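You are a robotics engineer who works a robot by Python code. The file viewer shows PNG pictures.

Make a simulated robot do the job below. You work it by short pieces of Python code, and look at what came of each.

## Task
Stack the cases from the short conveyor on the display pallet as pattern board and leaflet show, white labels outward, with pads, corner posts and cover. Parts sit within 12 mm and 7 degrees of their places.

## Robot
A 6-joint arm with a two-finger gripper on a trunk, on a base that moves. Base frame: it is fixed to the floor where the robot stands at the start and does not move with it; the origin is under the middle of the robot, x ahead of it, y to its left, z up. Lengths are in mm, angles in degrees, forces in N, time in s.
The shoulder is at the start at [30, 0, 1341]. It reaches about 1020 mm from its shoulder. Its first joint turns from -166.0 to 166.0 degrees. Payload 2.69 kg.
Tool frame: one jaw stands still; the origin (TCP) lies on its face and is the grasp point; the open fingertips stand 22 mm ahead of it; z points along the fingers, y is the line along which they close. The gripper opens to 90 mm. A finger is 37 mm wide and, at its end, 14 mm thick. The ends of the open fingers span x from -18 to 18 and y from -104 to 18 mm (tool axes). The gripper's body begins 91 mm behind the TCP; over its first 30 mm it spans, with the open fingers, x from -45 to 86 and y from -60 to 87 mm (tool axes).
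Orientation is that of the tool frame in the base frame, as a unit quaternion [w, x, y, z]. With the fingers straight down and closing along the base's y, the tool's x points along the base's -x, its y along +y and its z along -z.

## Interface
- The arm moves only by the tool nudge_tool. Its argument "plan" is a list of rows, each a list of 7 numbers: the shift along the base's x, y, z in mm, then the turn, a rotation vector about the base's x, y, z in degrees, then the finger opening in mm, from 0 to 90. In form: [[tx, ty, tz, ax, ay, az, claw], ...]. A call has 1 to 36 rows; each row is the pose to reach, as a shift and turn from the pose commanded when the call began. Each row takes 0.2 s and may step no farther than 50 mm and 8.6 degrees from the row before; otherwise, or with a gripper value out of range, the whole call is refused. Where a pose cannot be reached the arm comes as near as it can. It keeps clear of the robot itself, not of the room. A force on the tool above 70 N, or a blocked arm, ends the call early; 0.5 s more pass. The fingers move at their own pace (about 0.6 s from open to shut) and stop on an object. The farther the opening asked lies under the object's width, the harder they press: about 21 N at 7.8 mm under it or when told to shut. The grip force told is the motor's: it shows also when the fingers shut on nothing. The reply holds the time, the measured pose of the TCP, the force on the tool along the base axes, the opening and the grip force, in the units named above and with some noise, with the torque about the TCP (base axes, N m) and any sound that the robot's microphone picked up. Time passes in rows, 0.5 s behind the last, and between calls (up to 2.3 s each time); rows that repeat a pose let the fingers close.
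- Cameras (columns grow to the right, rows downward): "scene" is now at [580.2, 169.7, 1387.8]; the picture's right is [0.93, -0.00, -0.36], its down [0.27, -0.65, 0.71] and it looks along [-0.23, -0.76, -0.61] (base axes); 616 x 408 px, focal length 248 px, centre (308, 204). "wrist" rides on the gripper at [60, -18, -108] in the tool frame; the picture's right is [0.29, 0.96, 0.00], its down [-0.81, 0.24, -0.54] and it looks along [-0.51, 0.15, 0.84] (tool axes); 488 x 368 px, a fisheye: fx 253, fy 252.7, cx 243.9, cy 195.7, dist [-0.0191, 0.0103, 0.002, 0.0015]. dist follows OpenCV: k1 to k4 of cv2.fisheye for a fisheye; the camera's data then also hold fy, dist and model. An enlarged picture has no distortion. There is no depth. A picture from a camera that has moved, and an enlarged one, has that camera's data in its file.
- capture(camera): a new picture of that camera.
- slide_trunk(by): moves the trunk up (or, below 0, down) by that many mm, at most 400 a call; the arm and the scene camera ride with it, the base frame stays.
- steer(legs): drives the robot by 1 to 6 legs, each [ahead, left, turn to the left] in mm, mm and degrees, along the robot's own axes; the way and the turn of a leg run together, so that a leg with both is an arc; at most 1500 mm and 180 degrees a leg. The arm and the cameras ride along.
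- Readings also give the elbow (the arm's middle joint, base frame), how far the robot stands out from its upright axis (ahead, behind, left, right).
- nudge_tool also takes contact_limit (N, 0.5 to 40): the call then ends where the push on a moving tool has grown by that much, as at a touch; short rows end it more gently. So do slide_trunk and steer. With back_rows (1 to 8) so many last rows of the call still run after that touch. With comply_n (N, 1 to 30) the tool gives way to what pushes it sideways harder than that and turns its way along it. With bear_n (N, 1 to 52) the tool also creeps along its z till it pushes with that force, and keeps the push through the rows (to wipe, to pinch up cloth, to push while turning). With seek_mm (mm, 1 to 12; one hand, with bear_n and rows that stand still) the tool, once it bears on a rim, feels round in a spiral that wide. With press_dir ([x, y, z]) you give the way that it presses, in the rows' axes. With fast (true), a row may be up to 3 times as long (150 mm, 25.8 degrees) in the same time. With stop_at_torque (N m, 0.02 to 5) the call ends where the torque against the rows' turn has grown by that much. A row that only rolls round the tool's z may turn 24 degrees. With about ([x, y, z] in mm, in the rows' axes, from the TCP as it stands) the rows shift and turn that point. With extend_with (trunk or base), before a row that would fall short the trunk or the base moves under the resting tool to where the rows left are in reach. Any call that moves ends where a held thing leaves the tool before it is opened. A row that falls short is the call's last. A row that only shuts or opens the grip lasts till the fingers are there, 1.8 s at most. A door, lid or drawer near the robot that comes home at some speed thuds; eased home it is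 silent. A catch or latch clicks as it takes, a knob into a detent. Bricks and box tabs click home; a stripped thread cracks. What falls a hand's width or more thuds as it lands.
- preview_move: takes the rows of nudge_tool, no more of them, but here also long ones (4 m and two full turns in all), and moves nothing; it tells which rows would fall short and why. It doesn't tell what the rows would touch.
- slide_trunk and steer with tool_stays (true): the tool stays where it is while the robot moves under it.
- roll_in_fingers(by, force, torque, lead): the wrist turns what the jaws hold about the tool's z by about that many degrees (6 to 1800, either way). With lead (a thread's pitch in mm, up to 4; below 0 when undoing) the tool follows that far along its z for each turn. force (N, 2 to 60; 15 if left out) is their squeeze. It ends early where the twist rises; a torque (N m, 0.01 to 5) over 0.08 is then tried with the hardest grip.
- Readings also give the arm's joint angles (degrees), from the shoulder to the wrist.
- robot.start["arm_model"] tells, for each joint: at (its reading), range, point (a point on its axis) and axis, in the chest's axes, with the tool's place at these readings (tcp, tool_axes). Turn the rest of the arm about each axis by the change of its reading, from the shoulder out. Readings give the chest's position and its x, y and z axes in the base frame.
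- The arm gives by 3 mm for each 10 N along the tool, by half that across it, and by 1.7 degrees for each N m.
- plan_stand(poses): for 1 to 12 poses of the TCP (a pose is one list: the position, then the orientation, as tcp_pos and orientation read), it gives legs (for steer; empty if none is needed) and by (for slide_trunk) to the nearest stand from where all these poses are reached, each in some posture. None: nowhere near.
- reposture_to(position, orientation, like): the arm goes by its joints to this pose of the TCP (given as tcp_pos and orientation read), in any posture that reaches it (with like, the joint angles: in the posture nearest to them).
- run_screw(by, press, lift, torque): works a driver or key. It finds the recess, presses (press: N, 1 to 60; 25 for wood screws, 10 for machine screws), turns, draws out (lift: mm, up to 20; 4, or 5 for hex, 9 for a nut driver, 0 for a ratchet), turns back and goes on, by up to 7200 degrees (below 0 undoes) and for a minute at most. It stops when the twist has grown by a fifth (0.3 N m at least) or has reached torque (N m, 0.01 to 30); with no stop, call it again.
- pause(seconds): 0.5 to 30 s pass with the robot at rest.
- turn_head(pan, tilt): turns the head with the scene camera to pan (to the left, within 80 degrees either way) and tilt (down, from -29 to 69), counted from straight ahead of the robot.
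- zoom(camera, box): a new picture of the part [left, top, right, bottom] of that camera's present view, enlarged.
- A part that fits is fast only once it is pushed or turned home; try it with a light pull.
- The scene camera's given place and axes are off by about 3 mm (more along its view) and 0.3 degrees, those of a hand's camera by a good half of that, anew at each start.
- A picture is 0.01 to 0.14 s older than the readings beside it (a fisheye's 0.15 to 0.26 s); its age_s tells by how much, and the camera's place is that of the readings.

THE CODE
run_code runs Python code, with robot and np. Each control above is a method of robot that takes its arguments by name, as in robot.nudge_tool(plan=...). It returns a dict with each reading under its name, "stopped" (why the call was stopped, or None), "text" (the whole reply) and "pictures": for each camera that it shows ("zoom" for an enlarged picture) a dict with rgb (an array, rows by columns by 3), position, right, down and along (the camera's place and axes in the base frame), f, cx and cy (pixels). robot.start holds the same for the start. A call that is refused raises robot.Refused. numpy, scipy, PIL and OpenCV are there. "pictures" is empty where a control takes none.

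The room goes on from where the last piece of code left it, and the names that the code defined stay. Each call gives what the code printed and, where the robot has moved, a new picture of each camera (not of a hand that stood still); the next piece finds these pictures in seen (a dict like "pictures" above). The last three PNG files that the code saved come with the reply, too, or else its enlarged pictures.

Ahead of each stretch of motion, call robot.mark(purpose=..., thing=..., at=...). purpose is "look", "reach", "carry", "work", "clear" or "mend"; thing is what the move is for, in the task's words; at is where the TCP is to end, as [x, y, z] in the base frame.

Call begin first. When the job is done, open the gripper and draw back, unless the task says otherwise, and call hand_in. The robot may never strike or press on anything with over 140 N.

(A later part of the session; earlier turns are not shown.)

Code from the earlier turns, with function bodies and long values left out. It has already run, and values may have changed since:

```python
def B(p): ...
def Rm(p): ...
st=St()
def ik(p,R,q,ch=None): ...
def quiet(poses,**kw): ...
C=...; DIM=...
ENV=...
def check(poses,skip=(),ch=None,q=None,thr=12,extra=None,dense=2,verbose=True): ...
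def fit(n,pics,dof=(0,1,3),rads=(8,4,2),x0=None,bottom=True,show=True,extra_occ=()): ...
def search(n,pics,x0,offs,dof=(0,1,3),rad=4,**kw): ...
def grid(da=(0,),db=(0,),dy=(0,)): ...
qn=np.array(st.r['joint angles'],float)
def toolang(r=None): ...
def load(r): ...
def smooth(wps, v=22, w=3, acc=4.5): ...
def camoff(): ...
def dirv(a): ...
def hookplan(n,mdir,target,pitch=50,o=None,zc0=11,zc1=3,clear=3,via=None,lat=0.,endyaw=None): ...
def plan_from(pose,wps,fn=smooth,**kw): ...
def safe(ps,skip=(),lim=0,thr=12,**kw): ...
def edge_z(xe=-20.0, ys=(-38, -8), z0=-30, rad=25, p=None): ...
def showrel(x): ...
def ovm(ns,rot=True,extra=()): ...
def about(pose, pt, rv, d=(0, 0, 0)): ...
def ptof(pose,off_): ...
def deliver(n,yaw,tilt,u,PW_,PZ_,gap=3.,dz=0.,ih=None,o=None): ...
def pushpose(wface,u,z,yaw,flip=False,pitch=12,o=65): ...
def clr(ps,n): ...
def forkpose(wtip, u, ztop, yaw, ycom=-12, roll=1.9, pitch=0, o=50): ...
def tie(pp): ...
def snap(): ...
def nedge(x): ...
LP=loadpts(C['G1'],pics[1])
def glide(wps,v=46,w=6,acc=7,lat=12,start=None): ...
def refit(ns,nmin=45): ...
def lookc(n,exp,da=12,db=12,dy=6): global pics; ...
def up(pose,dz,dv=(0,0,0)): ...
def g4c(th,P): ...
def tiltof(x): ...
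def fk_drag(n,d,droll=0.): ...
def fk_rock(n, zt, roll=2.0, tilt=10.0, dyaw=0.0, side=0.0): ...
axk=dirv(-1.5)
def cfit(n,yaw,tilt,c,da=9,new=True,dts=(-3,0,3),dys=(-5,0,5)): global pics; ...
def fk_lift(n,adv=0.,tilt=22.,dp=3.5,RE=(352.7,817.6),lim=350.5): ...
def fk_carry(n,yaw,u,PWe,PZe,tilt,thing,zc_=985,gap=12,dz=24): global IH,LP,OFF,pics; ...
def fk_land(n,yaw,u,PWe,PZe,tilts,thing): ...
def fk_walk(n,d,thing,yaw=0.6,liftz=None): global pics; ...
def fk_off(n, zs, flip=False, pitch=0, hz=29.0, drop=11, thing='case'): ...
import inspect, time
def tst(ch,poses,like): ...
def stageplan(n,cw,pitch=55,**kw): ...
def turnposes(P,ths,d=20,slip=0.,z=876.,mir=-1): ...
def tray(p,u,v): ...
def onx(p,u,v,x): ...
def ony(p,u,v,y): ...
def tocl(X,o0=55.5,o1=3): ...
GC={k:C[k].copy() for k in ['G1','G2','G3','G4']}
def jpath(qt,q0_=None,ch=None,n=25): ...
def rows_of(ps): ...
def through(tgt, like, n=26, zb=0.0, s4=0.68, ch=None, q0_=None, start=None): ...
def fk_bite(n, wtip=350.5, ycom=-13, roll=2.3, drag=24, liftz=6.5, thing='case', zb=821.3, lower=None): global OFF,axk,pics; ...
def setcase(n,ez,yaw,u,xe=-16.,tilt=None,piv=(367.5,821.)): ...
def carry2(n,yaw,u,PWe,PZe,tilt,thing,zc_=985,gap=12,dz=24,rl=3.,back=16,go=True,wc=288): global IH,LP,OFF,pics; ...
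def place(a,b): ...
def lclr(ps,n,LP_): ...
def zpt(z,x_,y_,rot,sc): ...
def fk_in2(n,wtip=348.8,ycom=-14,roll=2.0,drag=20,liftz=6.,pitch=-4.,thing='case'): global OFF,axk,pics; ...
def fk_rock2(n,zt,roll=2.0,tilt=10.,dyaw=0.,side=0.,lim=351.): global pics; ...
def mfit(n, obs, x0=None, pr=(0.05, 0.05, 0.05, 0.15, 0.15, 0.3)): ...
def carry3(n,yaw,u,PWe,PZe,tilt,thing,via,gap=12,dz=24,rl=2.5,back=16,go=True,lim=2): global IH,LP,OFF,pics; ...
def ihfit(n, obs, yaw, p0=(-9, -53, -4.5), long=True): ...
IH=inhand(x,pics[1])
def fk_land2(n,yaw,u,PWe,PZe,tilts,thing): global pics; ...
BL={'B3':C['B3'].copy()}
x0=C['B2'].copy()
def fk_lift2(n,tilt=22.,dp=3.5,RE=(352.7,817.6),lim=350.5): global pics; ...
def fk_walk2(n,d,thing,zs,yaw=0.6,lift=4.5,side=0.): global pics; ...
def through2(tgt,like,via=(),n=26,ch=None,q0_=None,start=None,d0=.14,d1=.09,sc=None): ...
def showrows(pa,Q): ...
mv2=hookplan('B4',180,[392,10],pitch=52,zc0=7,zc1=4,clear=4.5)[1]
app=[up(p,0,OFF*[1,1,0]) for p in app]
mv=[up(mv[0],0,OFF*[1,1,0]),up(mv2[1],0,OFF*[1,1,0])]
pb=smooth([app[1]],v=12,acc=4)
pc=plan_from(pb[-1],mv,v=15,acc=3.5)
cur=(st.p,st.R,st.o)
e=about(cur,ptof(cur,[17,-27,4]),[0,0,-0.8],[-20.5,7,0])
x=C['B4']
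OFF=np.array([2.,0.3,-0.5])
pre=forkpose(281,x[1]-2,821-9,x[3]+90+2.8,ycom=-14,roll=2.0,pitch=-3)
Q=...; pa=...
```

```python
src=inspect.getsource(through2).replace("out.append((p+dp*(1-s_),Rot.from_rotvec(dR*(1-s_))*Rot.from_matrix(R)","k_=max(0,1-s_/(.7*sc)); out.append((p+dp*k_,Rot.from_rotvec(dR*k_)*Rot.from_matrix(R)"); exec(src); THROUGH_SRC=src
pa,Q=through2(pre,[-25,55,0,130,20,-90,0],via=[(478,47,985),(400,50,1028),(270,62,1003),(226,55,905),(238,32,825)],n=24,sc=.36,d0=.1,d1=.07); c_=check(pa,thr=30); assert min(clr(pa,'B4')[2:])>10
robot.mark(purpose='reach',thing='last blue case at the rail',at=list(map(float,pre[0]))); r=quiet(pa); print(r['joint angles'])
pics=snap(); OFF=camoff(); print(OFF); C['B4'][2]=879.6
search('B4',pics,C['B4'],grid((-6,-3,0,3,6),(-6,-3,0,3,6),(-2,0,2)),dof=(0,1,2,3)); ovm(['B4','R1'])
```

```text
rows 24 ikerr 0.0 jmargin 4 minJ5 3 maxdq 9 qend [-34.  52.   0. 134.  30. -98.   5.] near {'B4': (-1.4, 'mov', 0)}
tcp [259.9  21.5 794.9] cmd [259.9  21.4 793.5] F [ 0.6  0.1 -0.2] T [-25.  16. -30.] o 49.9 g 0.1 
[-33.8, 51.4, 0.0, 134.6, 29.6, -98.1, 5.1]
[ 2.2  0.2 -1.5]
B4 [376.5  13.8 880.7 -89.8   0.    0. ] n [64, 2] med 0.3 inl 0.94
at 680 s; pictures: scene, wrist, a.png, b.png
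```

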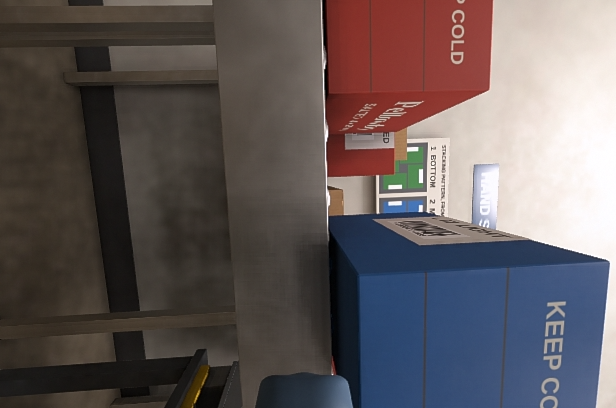

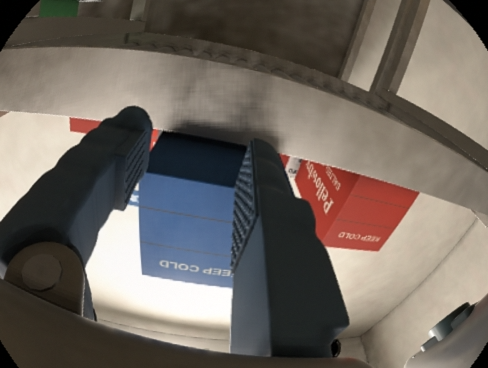

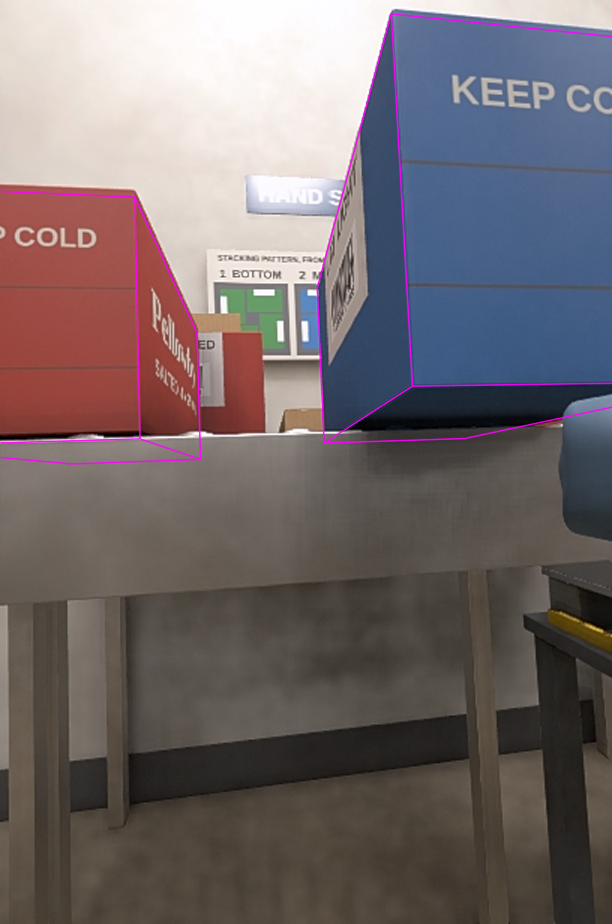

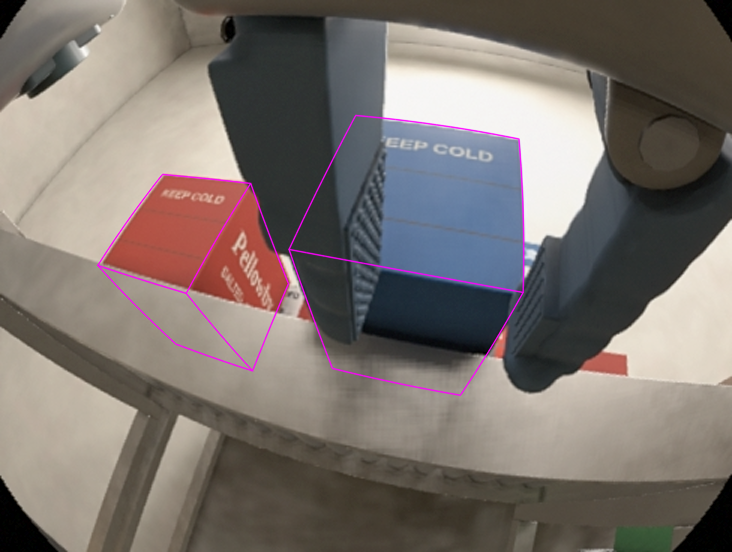

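```python
def fk_in3(n,wtip=348.8,ycom=-16,roll=2.0,drag=22,liftz=5.,pitch=-4.,thing='case'):
    global OFF,pics,axk
    x=C[n].copy(); OFF=camoff(); zb=x[2]-DIM[2]/2; y0=(x[3]+45)%90-45; axk=dirv(y0); u_=x[1]+(wtip+30-x[0])*np.tan(np.radians(y0))
    p1=forkpose(wtip,u_,zb-6.5,y0+2.8,ycom=ycom,roll=roll,pitch=pitch); p2=up(p1,6.5+liftz,-axk*.5); p3=up(p2,0,-axk*drag)
    pa=glide([p1],v=30,acc=8); pb=plan_from(pa[-1],[p2],v=7,acc=5); pc=plan_from(pb[-1],[p3],v=8,acc=3)
    robot.mark(purpose='reach',thing=thing+' at the rail',at=list(map(float,p1[0]))); r=quiet(pa)
    if np.linalg.norm(r['force'])>4: raise RuntimeError('touch')
    robot.mark(purpose='carry',thing=thing,at=list(map(float,p3[0]))); r=quiet(pb+[pb[-1]]+pc); print(load(r),toolang())
    pics=snap(); ez=edge_z(xe=-20.8,z0=-30,rad=15); print('edge',ez); x=setcase(n,ez[1]+(ez[1]-ez[0])/2,x[3],x[1],xe=-20.5,tilt=-1.7); print('cw',x[0]-1.7); return x
x=fk_in3('B4',thing='blue case')
assert nedge(x)(7)[2]<-29 and x[0]<360
x=fk_rock2('B4',-52); ovm(['B4'])
```

```text
tcp [326.8  27.6 796.5] cmd [328.1  27.1 796. ] F [-0.6  0.2 -0.1] T [ 0.  0. 30.] o 49.9 g 0.1 
tcp [305.3  27.3 806.9] cmd [305.6  27.1 807.5] F [ 0.6 -0.6 -7.6] T [  9. 161. -10.] o 49.9 g 0.0 
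Fz -7.6 y -1 z 21 [ 3.2 -3.8  2.1]
edge [-33.5, -31.0]
N [272.3  31.  824.7] tilt -1.7 [356.3  13.8 880.4 -89.8   0.   -1.7]
  near edge at mov [-23.1 -33. ] at fix [-20.5 -29.7] centre [-71.3 -12.8  56.8] camoff [2.  0.6 1.5]
cw 354.6226650054094
adv 18.9 lead 351.0
tcp [324.5  26.1 795.7] cmd [325.4  27.1 796. ] F [-1.   1.1 -2.5] T [ -46. -125.   40.] o 49.9 g 0.0 
Fz -2.5 y 18 z -50 [ 2.9 -5.2  1.7]
edge [-50.83195226374448, -48.58195226374448] expected -48.58195226374448
N [274.6  29.7 810.7] tilt 6.3 [350.   13.8 877.7 -89.8   0.    6.3]
  near edge at mov [-22.1 -50.7] at fix [-19.7 -47.4] centre [-80.1 -10.9  32.9] camoff [1.4 1.1 0.8]
at 686 s; pictures: scene, wrist, a.png, b.png
```

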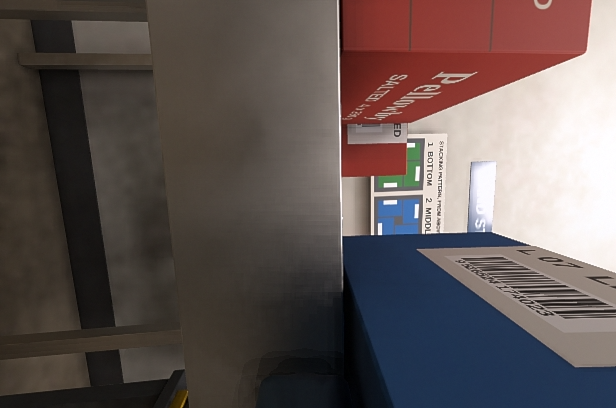

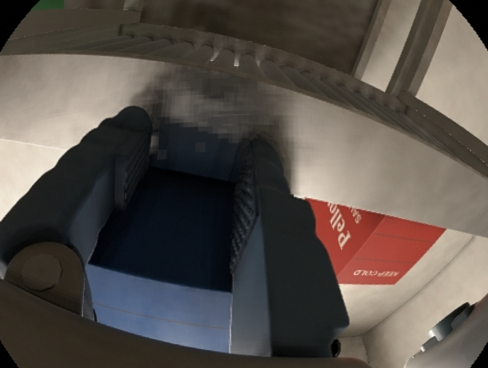

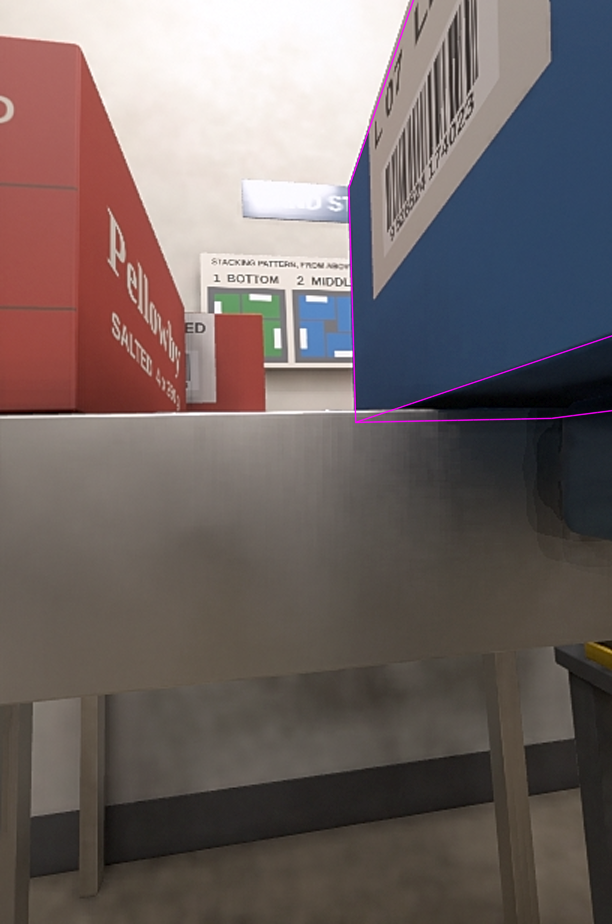

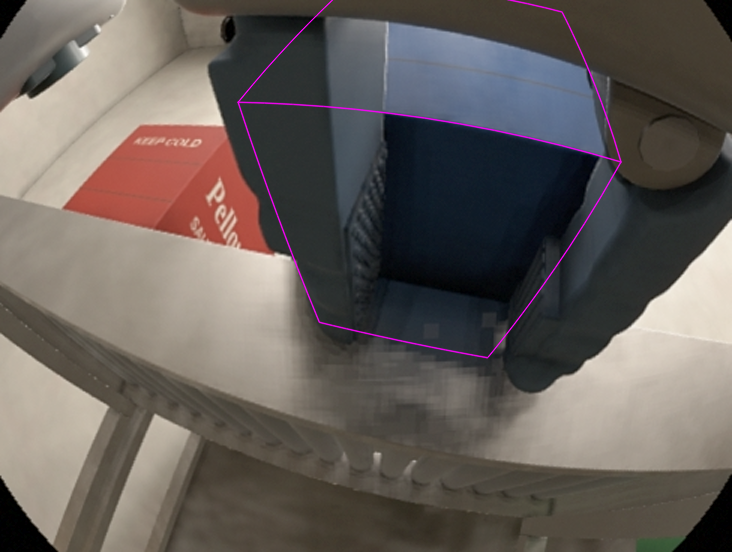

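```python
robot.mark(purpose='carry',thing='last blue case',at=list(map(float,B([390,-400,810]))))
x0=fk_lift2('B4',tilt=21.).copy(); x=search('B4',pics,x0,grid((-2,0,2),(-2,0,2),(-3,0)),dof=(0,1,2,3,4,5)); showrel(x); print(tiltof(x)); ovm(['B4'])
```

```text
shift [ -5.8   0.  -25.3]
rows 13 ikerr 0.0 jmargin -2 minJ5 94 maxdq 3 qend [ -29.   64.    0.  117.   26. -117.    1.] near {}
Traceback (most recent call last):
  File "code300", line 2, in <module>
    x0=fk_lift2('B4',tilt=21.).copy(); x=search('B4',pics,x0,grid((-2,0,2),(-2,0,2),(-3,0)),dof=(0,1,2,3,4,5)); showrel(x); print(tiltof(x)); ovm(['B4'])
       ~~~~~~~~^^^^^^^^^^^^^^^
  File "code286", line 8, in fk_lift2
    pa=smooth([w1,w2,w3],v=8,w=2.8,acc=3); safe(pa,skip=(n,'conv'))
                                           ~~~~^^^^^^^^^^^^^^^^^^^^
  File "code81", line 21, in safe
    if c['err']>1 or c['jm']<1.5 or c['j5']<10 or c['dq']>25 or bad: raise RuntimeError('path check failed')
                                                                     ^^^^^^^^^^^^^^^^^^^^^^^^^^^^^^^^^^^^^^^
RuntimeError: path check failed
at 686 s; pictures: none, as the robot has not moved
```

```python
x0=fk_lift2('B4',tilt=17.6).copy(); x=search('B4',pics,x0,grid((-2,0,2),(-2,0,2),(-3,0)),dof=(0,1,2,3,4,5)); showrel(x); print(tiltof(x)); ovm(['B4'])
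```

```text
shift [ -4.9   0.  -19.5]
rows 12 ikerr 0.0 jmargin 2 minJ5 93 maxdq 3 qend [ -29.   62.    0.  119.   26. -113.    1.] near {}
tcp [311.2  27.9 806.3] cmd [311.8  27.1 808.5] F [ -0.   -0.4 -10.8] T [80. 67. 20.] o 49.9 g 0.0 
Fz -10.8 y -7 z 6 [  3.2 -21.9   1.1]
edge [-50.9247060936697, -48.4247060936697]
N [258.7  30.7 807.4] tilt 18.6 [318.1  13.8 888.9 -89.8   0.   18.6]
  near edge at mov [-22.3 -50.3] at fix [-19.7 -47.1] centre [-73.9 -12.1  37.4] camoff [1.7 0.1 1.9]
B4 [319.8  15.7 890.5 -89.4  -0.3  17.8] n [42, 4] med 0.08 inl 1.0
  near edge at mov [-24.4 -48.4] at fix [-21.6 -45.9] centre [-74.6 -10.2  39.7] camoff [1.7 0.1 1.9]
17.8511539076059
at 689 s; pictures: scene, wrist, a.png, b.png
```

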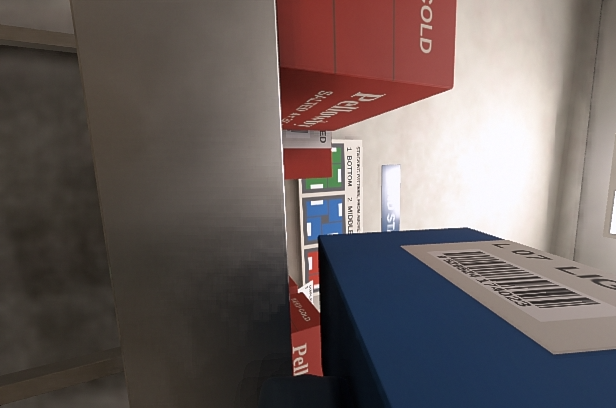

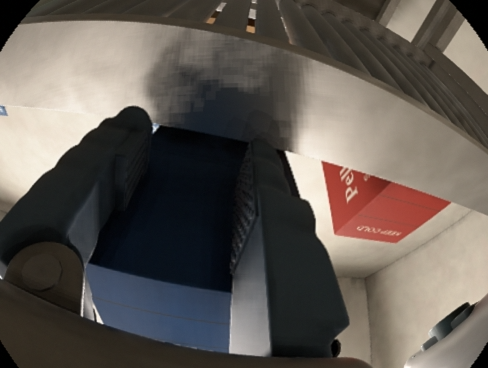

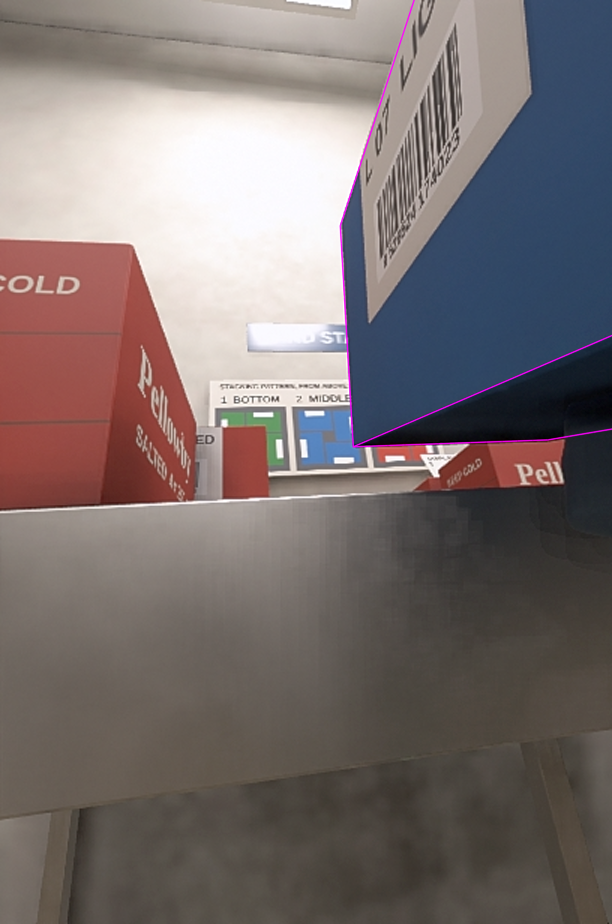

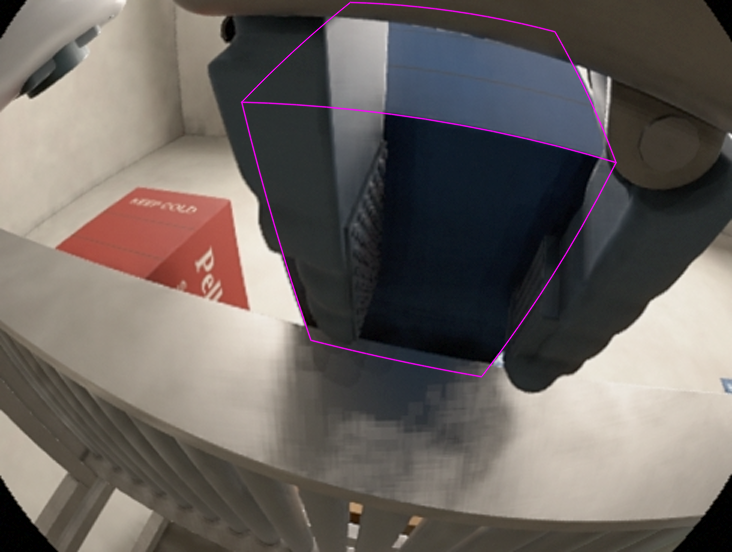

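```python
x=C['B4']=(x+x0)/2; showrel(x)
via=[(318,-40,950),(322,-190,990),(325,-330,950),(350,8,860)]
pa=carry3('B4',-89.4,-407,431,794,19.5,'last blue case',via,go=False,back=2); print(lclr(pa,'B2',LP),lclr(pa,'stopA',LP))
q=qn; o_=[]
for p,R,o in pa: q,e=ik(p,R,q); o_.append((round(q[5]),round(q[3])))
print(o_)
```

```text
near edge at mov [-23.3 -49.3] at fix [-20.7 -46.5] centre [-74.3 -11.2  38.5] camoff [1.7 0.1 1.9]
[ 392.7 -393.5  786.6]
rows 22 ikerr 0.0 jmargin 2 minJ5 102 maxdq 7 qend [  26.   68.    0.  102.  -28. -105.    7.] near {'conv': (11.9, 'mov', 0), 'G1': (7.5, 'mov', 21), 'B2': (13.3, 'load', 19)}
[435.1, 433.7, 430.4, 423.4, 411.1, 394.2, 374.5, 346.6, 311.5, 274.6, 236.2, 196.4, 157.3, 123.4, 92.4, 56.7, 23.0, 15.0, 12.6, 12.4, 13.4, 13.7] [235.4, 234.3, 232.5, 230.0, 225.9, 219.5, 209.5, 194.8, 180.1, 170.0, 164.5, 160.9, 149.8, 135.4, 116.5, 93.1, 74.4, 67.8, 69.3, 69.0, 67.9, 67.5]
[(-113, 119), (-112, 120), (-112, 122), (-111, 124), (-109, 127), (-106, 129), (-105, 131), (-104, 133), (-103, 134), (-102, 135), (-102, 135), (-103, 134), (-103, 132), (-104, 129), (-104, 126), (-106, 122), (-106, 117), (-106, 112), (-106, 108), (-105, 105), (-105, 103), (-105, 102)]
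at 689 s; pictures: none, as the robot has not moved
```

```python
via=[(318,-40,935),(322,-190,965),(325,-325,930),(350,10,855)]
x=carry3('B4',-89.4,-406,431,794,19.5,'last blue case',via,back=2); print(edge_z(z0=-48,xe=-19.7,rad=18)); ovm(['B4','B2','G1'],extra=[ENV['pad1']])
```

```text
[ 392.7 -392.5  786.6]
rows 18 ikerr 0.0 jmargin 4 minJ5 105 maxdq 7 qend [  26.   68.    0.  102.  -28. -105.    6.] near {'G1': (7.5, 'mov', 17), 'B2': (14.5, 'load', 15)}
tcp [ 393.1 -395.5  785. ] cmd [ 392.7 -392.5  786.6] F [ -0.1   0.6 -10.4] T [ 69.  51. -70.] o 51.0 g 0.5 
Fz -10.4 y -7 z 5 [  3.2 -23.1   1.5]
B4 [ 399.7 -409.4  868.   -89.2    0.3   19. ] n [42, 3] med 0.14 inl 1.0
  near edge at mov [-24.5 -48.7] at fix [-21.8 -45.8] centre [-74.8 -10.8  39.7] camoff [1.  4.4 2.6]
[-51.0, -48.75]
at 694 s; pictures: scene, wrist, a.png, b.png
```

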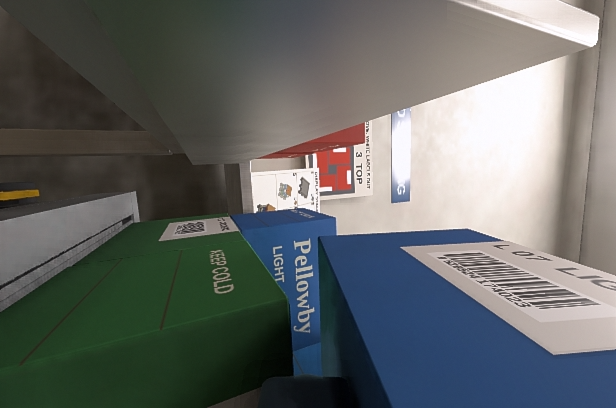

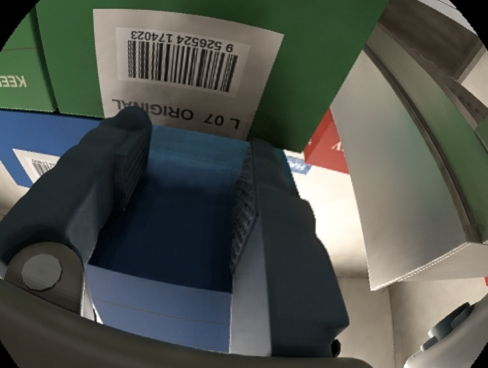

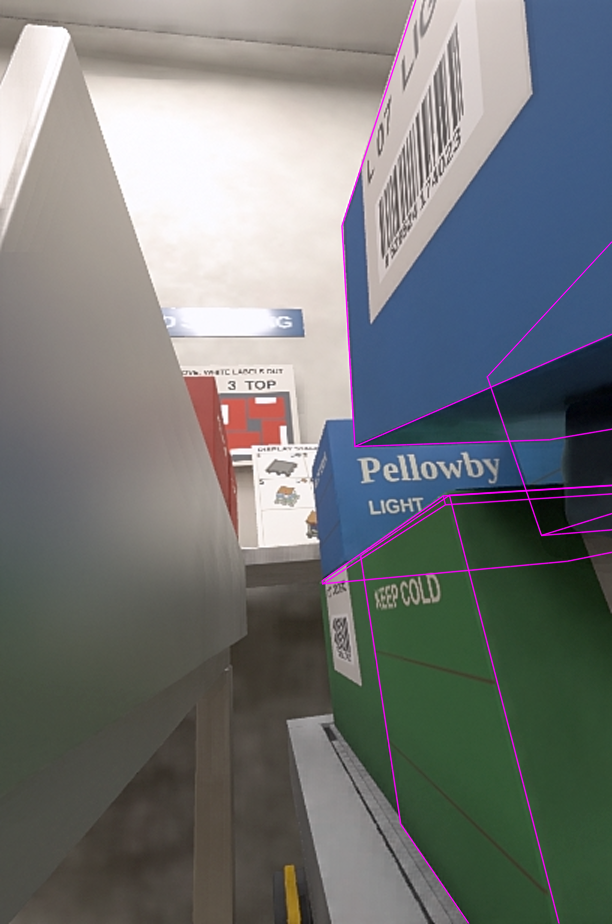

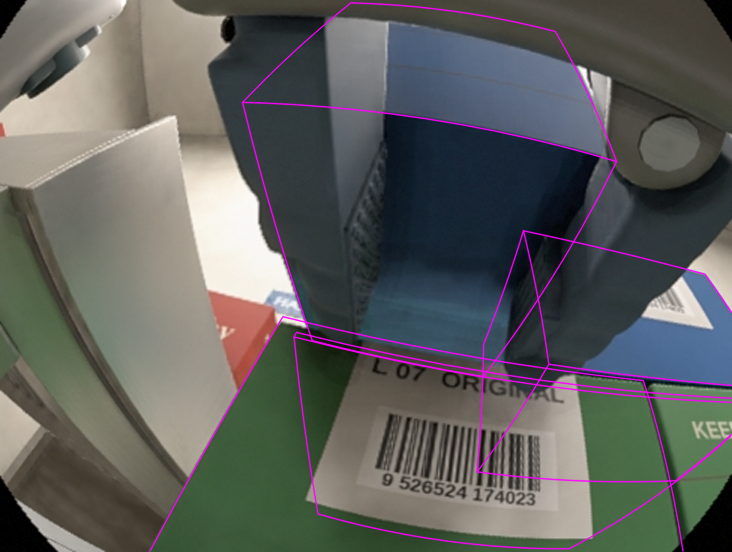

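```python
IH=(IH[0]+[0.6,0,-0.8],IH[1]); OFF=np.array([1.8,2.6,2.6])
TL2=[(14,5,7),(8,3,.5),(4,3,-2),(0,3,-3.5)]
check([deliver('B4',-89.4,g,-410,431,795.5,gap=gp,dz=dz) for g,gp,dz in TL2],skip=('B4',),thr=20)
x=fk_land2('B4',-89.4,-410,431,795.5,TL2,'last blue case'); x=search('B4',pics,x,grid((-2,0,2),(-2,0,2),(-2,0,2)),dof=(0,1,2,3,4,5)); showrel(x); print(tiltof(x)); ovm(['B4','B2','G1'],extra=[ENV['pad1']])
```

```text
rows 4 ikerr 0.0 jmargin 16 minJ5 83 maxdq 7 qend [ 27.  58.   0. 109. -30. -83.   9.] near {'conv': (16.1, 'head', 3), 'stopA': (12.3, 'head', 3), 'legC': (19.8, 'head', 0), 'pad1': (14.4, 'mov', 3), 'G1': (-0.1, 'mov', 1), 'B2': (18.8, 'mov', 3)}
rows 11 ikerr 0.0 jmargin 11 minJ5 83 maxdq 3 qend [ 27.  58.   0. 109. -30. -83.   9.] near {'G1': (-0.1, 'mov', 5)}
tcp [ 404.2 -397.9  776.2] cmd [ 404.4 -395.6  776.6] F [-0.1 -1.  -1.6] T [-21. -70.  10.] o 50.0 g 0.1 
Fz -1.6 y 13 z -43 [ 3.3 -4.4  2.4]
edge [-55.945713585385896, -53.195713585385896]
N [ 348.5 -395.1  792.5] tilt 2.3 [ 428.6 -410.   854.   -89.4    0.     2.3]
  near edge at mov [-22.7 -54.8] at fix [-19.7 -51.8] centre [-75.6 -10.2  31.8] camoff [ 2.4  2.6 -0.1]
B4 [ 431.6 -409.7  855.6  -90.6    0.     2.3] n [38] med 0.13 inl 1.0
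  near edge at mov [-24.1 -52.7] at fix [-21.  -48.4] centre [-76.9  -9.9  34.9] camoff [ 2.4  2.6 -0.1]
2.263058504120559
at 696 s; pictures: scene, wrist, a.png, b.png
```

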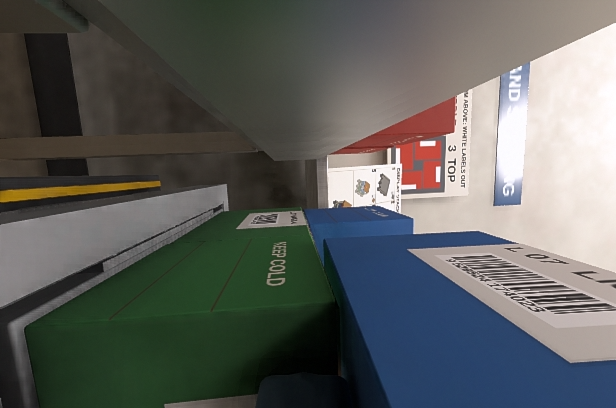

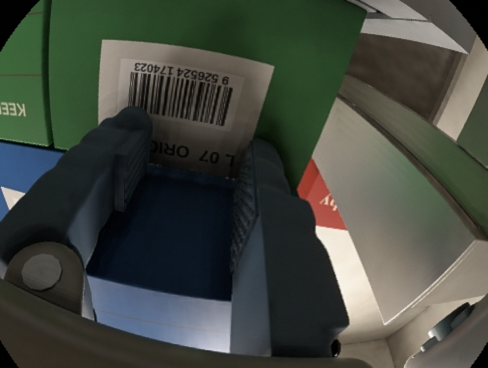

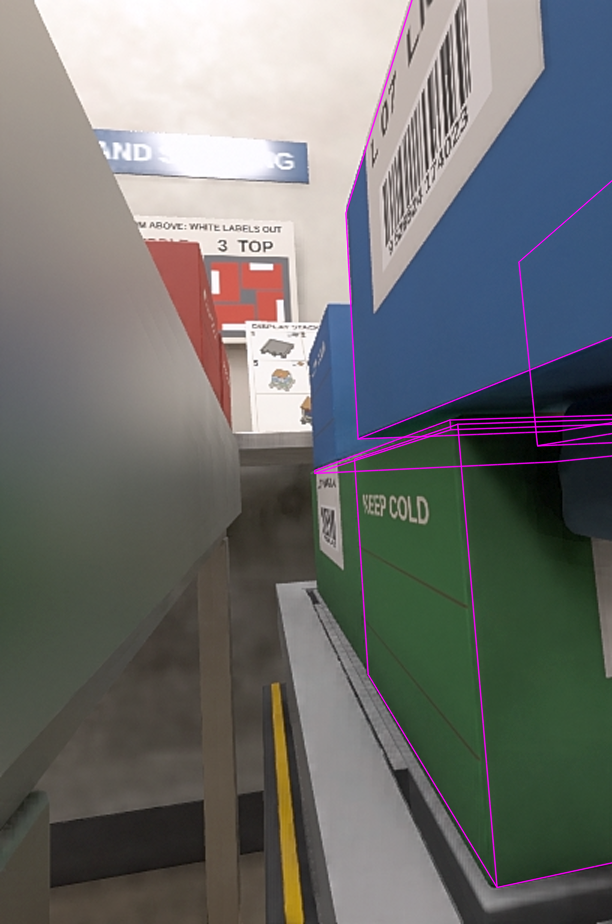

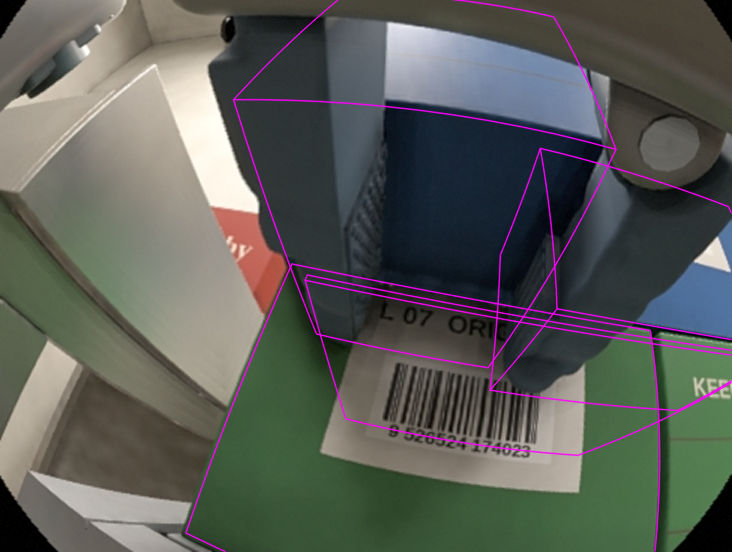

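```python
setcase('B4',-51,-90.3,-409.8,xe=-20,tilt=2.3)
x=fk_walk2('B4',40,'last blue case',795.5); x=search('B4',pics,x,grid((-2,0,2),(-2,0,2),(-3,0,3)),dof=(0,1,2,3,4,5)); showrel(x); print(tiltof(x)); ovm(['B4','B2','G1'],extra=[ENV['pad1']])
```

```text
N [ 349.3 -395.1  792.9] tilt 2.3 [ 429.1 -409.8  854.4  -90.3    0.     2.3]
  near edge at mov [-23. -55.] at fix [-20. -51.] centre [-75.9 -10.   32.4] camoff [ 2.4  2.6 -0.1]
tcp [ 362.3 -397.7  773.3] cmd [ 362.  -396.   774.7] F [ 0.8  0.8 -1.2] T [-16. -25. -10.] o 50.0 g 0.0 
Fz -1.2 y 14 z -21 [-21.217885213851602, -17.967885213851602] expected -10.967885213851602
tcp [ 402.5 -398.2  784.5] cmd [ 402.5 -395.6  786.3] F [-1.  -0.8 -7.7] T [ -4. 122. -50.] o 50.0 g 0.0 
Fz -7.7 y 1 z 16 [3.3 0.4 2.7]
N [ 385.9 -392.   801.7] tilt -1.4 [ 469.5 -409.8  857.9  -90.3    0.    -1.4]
  near edge at mov [-19.9 -18.4] at fix [-17.  -14.4] centre [-74.7 -12.9  67.6] camoff [1.9 1.8 2. ]
B4 [ 470.3 -411.1  857.9  -92.    -0.3   -2.2] n [47, 9] med 0.15 inl 1.0
  near edge at mov [-21.2 -19.7] at fix [-18.  -13.9] centre [-74.8 -14.2  68.3] camoff [1.9 1.8 2. ]
-2.163907400244378
at 701 s; pictures: scene, wrist, a.png, b.png
```

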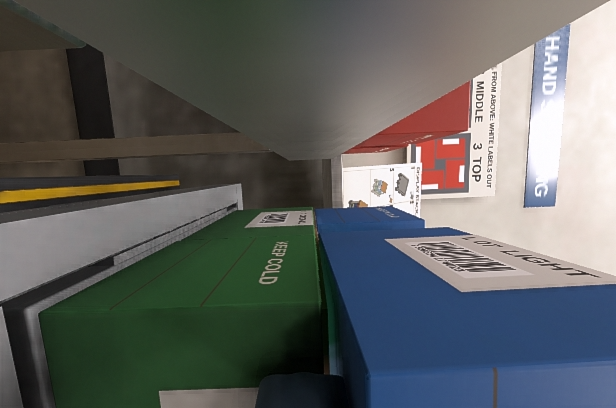

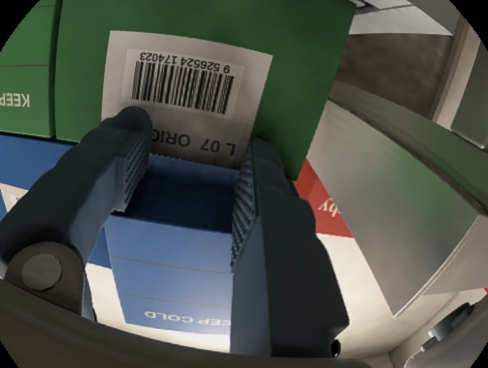

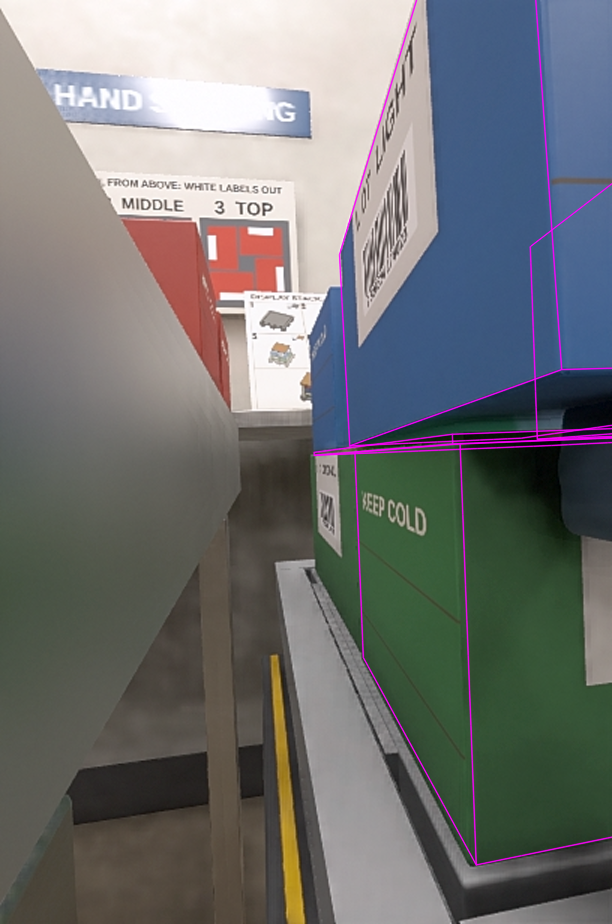

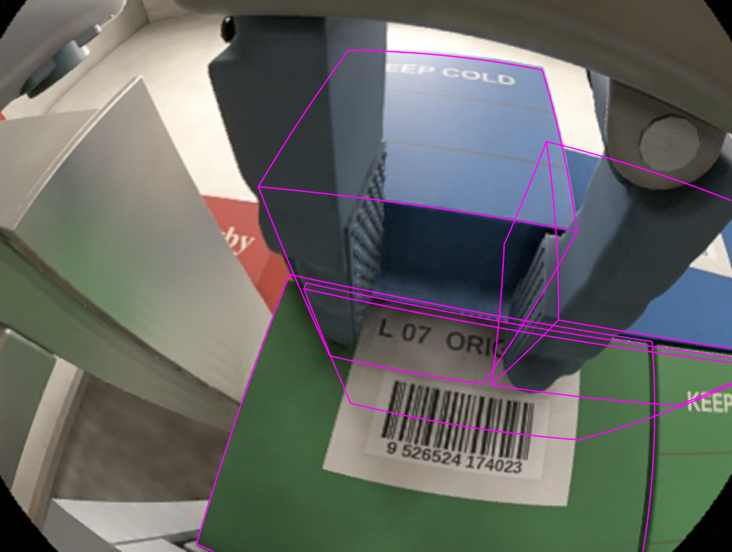

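```python
OFF=np.array([1.9,1.5,0.])
nf,y0=fk_off('B4',795.5,pitch=0,hz=34.,drop=11,thing='last blue case')
pics=snap(); OFF=camoff(); search('B4',pics,C['B4'],grid((-3,0,3),(-3,0,3),(-2,0,2)),dof=(0,1,2,3)); print(OFF)
x=C['B4']; y0=x[3]+90; nf=x[:3]+dirv(180+y0)*82.25
wp=[pushpose(nf[0],nf[1],829.5,y0,pitch=0),pushpose(nf[0]+22,(nf[1]-415)/2-1,829.5,1.0,pitch=0),pushpose(431.5,-415.3,829.5,1.0,pitch=0)]
pa=smooth(wp,v=8,w=1.5,acc=3); safe(pa,skip=('B4',),thr=20,lim=2)
robot.mark(purpose='work',thing='push the blue case to the front left',at=list(map(float,wp[-1][0]))); r=quiet(pa+[pa[-1]])
pics=snap(); C['B4'][:4]=[512,-414,854,-89.4]; search('B4',pics,C['B4'],grid((-3,0,3),(-3,0,3)),dof=(0,1,2,3))
for k in ('G1',): print(fit(k,pics,dof=(0,1,2,3),rads=(4,2),show=False)); C[k]=GC[k].copy()
ovm(['B4','B2','G1'])
```

```text
tcp [ 355.2 -374.8  829.6] cmd [ 355.  -372.5  829.5] F [-0.3 -1.1  0.4] T [-3. 14.  0.] o 65.2 g 0.0 
B4 [ 466.7 -410.7  855.4  -92.4    0.     0. ] n [68, 28] med 0.2 inl 1.0
[ 1.1  1.6 -0.8]
rows 10 ikerr 0.0 jmargin 25 minJ5 75 maxdq 2 qend [ 27.  49.   0. 112. -35. -75.  11.] near {'pad1': (17.4, 'mov', 9), 'G1': (18.4, 'mov', 8), 'B2': (17.2, 'mov', 9)}
tcp [ 405.6 -381.9  828.8] cmd [ 407.1 -380.8  828.7] F [-5.8  1.2  1.6] T [ -96. -129. -360.] o 65.2 g 0.1 
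B4 [ 512.1 -414.2  855.1  -89.1    0.     0. ] n [59, 20] med 0.31 inl 1.0
[ 485.3 -440.9  734.6   -0.     0.     0. ]
at 707 s; pictures: scene, wrist, a.png, b.png
```

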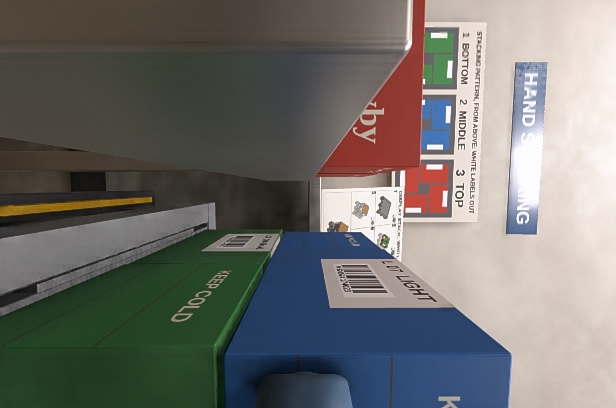

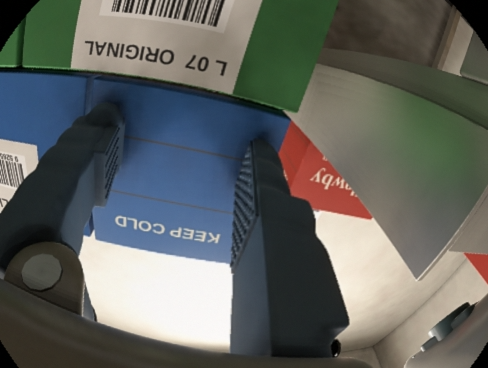

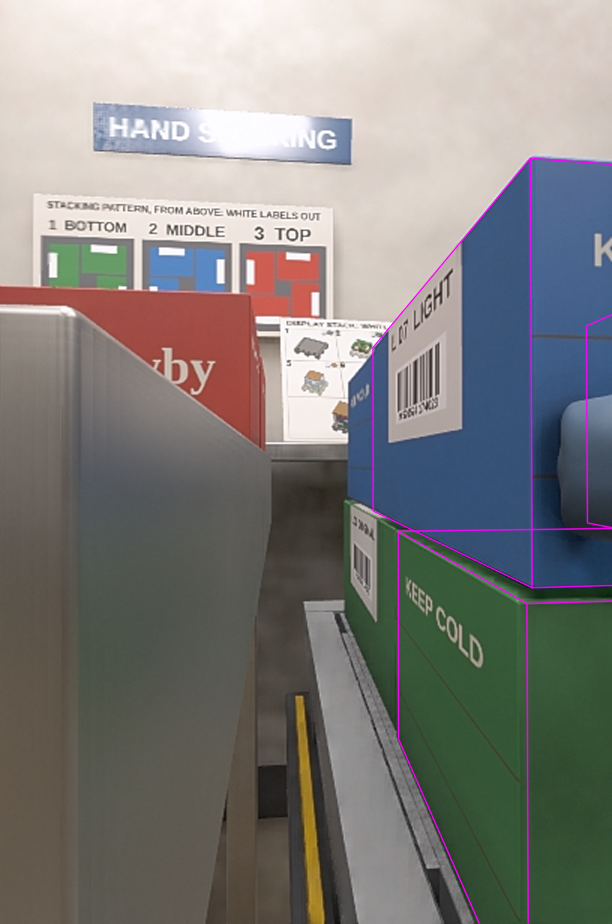

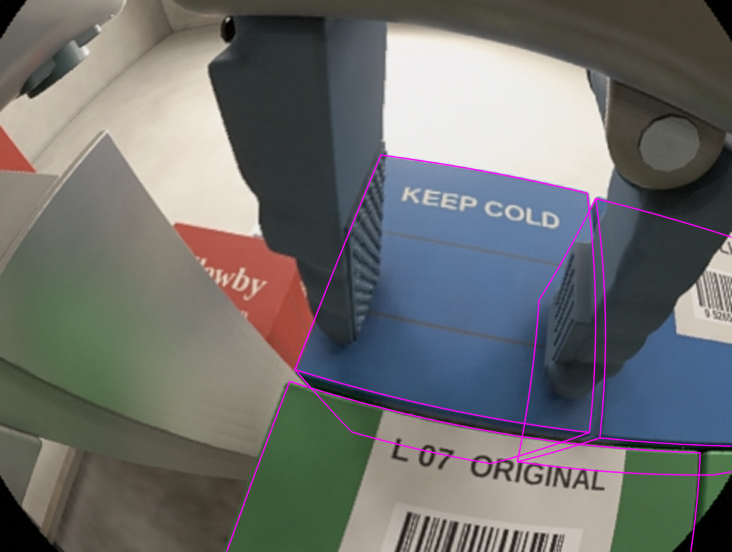

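```python
import inspect
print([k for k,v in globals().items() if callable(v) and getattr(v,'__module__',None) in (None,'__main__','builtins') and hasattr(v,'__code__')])
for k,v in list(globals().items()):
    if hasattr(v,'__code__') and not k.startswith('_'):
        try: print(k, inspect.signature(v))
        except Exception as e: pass
print(C); print(BL); print(GC); print(ENV)
print(st.p, Rm(st.p), st.R, st.o)
```

```text
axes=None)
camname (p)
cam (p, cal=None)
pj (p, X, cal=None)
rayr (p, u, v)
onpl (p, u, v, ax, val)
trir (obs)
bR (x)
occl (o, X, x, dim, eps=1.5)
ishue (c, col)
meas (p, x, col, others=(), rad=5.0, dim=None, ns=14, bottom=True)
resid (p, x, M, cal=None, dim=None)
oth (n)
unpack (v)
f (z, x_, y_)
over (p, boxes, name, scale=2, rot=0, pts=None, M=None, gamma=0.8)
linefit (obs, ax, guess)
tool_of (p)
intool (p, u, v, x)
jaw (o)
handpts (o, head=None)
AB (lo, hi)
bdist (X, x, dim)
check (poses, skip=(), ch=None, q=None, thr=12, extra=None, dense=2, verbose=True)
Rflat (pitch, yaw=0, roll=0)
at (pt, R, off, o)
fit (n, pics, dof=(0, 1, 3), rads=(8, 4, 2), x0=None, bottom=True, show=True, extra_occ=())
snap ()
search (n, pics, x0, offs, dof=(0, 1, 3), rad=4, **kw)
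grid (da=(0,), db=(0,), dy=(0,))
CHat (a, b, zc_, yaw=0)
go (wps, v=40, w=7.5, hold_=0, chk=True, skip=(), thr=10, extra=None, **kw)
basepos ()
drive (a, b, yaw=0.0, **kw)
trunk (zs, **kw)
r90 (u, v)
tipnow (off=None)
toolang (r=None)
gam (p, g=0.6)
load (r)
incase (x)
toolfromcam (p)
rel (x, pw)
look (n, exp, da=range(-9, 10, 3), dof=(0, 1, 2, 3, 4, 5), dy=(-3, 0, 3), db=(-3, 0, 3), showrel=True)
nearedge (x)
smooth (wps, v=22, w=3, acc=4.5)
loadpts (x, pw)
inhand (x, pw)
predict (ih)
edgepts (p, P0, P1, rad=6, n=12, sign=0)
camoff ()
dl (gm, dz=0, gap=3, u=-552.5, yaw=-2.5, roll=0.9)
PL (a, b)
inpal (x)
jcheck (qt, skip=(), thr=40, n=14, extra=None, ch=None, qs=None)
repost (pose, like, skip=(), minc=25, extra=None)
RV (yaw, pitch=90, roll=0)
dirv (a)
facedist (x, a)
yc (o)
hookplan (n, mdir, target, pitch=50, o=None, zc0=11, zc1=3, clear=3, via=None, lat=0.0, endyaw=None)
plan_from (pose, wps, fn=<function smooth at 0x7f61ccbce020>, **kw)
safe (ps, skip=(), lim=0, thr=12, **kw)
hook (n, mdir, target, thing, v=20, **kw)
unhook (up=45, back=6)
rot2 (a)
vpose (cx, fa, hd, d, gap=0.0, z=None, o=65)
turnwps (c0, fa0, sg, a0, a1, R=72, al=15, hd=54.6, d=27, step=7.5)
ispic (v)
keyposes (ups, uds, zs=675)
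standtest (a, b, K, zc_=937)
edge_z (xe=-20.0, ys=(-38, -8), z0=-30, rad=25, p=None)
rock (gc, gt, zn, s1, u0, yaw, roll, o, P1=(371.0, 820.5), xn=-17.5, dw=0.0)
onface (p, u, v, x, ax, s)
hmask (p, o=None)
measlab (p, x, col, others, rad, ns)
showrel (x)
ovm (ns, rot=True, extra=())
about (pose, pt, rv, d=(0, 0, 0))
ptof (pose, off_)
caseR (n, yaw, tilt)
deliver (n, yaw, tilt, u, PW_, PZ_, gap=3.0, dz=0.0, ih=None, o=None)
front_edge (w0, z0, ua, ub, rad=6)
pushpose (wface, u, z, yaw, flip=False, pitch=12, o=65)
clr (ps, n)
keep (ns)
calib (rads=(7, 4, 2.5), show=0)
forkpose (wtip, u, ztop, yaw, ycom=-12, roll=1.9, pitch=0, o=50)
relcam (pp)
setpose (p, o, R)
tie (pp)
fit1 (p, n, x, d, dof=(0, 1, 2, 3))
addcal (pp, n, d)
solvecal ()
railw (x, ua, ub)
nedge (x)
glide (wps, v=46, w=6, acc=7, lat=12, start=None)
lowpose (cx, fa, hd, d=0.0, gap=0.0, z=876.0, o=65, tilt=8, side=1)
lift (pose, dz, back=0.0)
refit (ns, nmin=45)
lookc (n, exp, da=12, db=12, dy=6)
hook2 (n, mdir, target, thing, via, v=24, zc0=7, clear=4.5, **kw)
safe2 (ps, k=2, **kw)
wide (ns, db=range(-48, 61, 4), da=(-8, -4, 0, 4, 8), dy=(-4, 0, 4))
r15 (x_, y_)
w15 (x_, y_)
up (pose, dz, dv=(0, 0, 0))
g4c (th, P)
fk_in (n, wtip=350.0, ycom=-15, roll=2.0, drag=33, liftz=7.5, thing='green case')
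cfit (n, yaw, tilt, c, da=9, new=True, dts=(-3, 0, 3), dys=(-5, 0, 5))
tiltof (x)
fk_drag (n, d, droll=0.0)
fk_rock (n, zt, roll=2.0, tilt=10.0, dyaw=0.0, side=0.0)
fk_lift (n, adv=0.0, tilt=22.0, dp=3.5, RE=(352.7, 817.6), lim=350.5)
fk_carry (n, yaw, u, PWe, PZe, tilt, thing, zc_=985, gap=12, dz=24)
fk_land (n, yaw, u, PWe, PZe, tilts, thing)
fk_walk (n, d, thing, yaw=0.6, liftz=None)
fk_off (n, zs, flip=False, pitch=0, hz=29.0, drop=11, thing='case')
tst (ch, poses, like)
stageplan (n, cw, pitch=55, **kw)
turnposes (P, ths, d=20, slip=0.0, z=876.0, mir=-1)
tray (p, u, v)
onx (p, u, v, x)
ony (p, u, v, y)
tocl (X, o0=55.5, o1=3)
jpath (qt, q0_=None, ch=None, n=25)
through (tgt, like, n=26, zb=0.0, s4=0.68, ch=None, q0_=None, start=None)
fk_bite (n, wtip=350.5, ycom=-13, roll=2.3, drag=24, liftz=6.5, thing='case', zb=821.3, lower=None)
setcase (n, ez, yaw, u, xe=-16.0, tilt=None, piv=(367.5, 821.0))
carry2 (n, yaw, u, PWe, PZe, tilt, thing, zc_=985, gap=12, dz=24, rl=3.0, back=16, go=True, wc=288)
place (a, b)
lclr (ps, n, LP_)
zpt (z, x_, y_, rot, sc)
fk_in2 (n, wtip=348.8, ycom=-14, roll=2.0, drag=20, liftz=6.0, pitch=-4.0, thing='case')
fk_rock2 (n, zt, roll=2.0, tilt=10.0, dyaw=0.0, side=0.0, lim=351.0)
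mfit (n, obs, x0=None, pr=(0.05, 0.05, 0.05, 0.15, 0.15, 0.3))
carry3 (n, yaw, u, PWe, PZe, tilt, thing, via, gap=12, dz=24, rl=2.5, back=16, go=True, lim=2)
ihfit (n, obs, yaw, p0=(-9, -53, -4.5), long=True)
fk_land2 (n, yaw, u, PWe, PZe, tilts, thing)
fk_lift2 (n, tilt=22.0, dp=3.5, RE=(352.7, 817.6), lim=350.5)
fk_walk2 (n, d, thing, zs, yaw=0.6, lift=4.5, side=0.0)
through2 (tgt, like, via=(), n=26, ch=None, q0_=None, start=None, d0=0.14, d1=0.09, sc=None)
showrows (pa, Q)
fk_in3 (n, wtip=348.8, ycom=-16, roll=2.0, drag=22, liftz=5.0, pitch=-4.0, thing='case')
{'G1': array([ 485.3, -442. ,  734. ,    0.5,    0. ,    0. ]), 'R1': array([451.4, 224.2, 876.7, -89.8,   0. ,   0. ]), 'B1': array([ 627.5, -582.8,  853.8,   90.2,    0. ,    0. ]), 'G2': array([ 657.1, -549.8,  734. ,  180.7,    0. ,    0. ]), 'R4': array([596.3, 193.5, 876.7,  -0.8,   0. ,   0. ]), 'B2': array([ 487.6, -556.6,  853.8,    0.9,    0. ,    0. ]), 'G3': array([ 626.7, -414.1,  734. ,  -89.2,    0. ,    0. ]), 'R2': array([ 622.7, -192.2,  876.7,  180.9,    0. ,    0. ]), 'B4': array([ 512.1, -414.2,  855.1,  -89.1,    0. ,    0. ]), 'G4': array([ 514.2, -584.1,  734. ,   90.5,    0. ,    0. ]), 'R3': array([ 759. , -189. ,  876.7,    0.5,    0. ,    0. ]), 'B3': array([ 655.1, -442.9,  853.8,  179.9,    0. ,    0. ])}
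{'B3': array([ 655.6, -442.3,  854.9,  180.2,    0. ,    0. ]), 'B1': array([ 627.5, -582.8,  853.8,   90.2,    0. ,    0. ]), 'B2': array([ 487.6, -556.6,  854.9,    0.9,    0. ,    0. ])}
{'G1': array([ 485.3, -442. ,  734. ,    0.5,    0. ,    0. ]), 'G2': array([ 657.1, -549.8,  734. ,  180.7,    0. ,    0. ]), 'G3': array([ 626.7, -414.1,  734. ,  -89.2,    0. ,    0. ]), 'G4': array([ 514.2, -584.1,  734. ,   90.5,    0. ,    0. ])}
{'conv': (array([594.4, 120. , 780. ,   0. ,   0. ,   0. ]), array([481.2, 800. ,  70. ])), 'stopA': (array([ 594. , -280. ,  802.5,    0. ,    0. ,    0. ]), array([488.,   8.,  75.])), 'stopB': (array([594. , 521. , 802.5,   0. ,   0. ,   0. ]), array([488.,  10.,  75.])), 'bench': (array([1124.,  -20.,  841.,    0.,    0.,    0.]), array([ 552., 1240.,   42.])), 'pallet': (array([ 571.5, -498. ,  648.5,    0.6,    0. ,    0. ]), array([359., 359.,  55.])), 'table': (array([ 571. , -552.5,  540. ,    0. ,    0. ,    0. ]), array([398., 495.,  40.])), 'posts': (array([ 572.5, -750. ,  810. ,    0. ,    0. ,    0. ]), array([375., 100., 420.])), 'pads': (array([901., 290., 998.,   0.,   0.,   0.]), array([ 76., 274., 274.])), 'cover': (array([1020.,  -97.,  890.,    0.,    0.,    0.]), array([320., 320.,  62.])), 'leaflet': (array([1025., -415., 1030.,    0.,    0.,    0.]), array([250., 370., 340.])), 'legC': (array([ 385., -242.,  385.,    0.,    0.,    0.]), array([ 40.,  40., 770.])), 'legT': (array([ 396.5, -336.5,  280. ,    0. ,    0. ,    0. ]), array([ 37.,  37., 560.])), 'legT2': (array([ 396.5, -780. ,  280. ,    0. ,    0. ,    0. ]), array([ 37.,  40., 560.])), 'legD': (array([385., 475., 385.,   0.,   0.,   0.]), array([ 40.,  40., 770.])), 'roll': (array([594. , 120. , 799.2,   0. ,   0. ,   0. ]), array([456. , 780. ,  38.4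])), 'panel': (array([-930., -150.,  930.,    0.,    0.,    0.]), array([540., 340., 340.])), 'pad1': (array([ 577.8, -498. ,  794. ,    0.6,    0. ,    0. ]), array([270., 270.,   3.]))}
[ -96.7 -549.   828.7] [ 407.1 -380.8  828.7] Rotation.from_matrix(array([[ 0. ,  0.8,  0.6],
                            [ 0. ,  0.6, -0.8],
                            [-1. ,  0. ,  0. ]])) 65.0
at 707 s; pictures: none, as the robot has not moved
```

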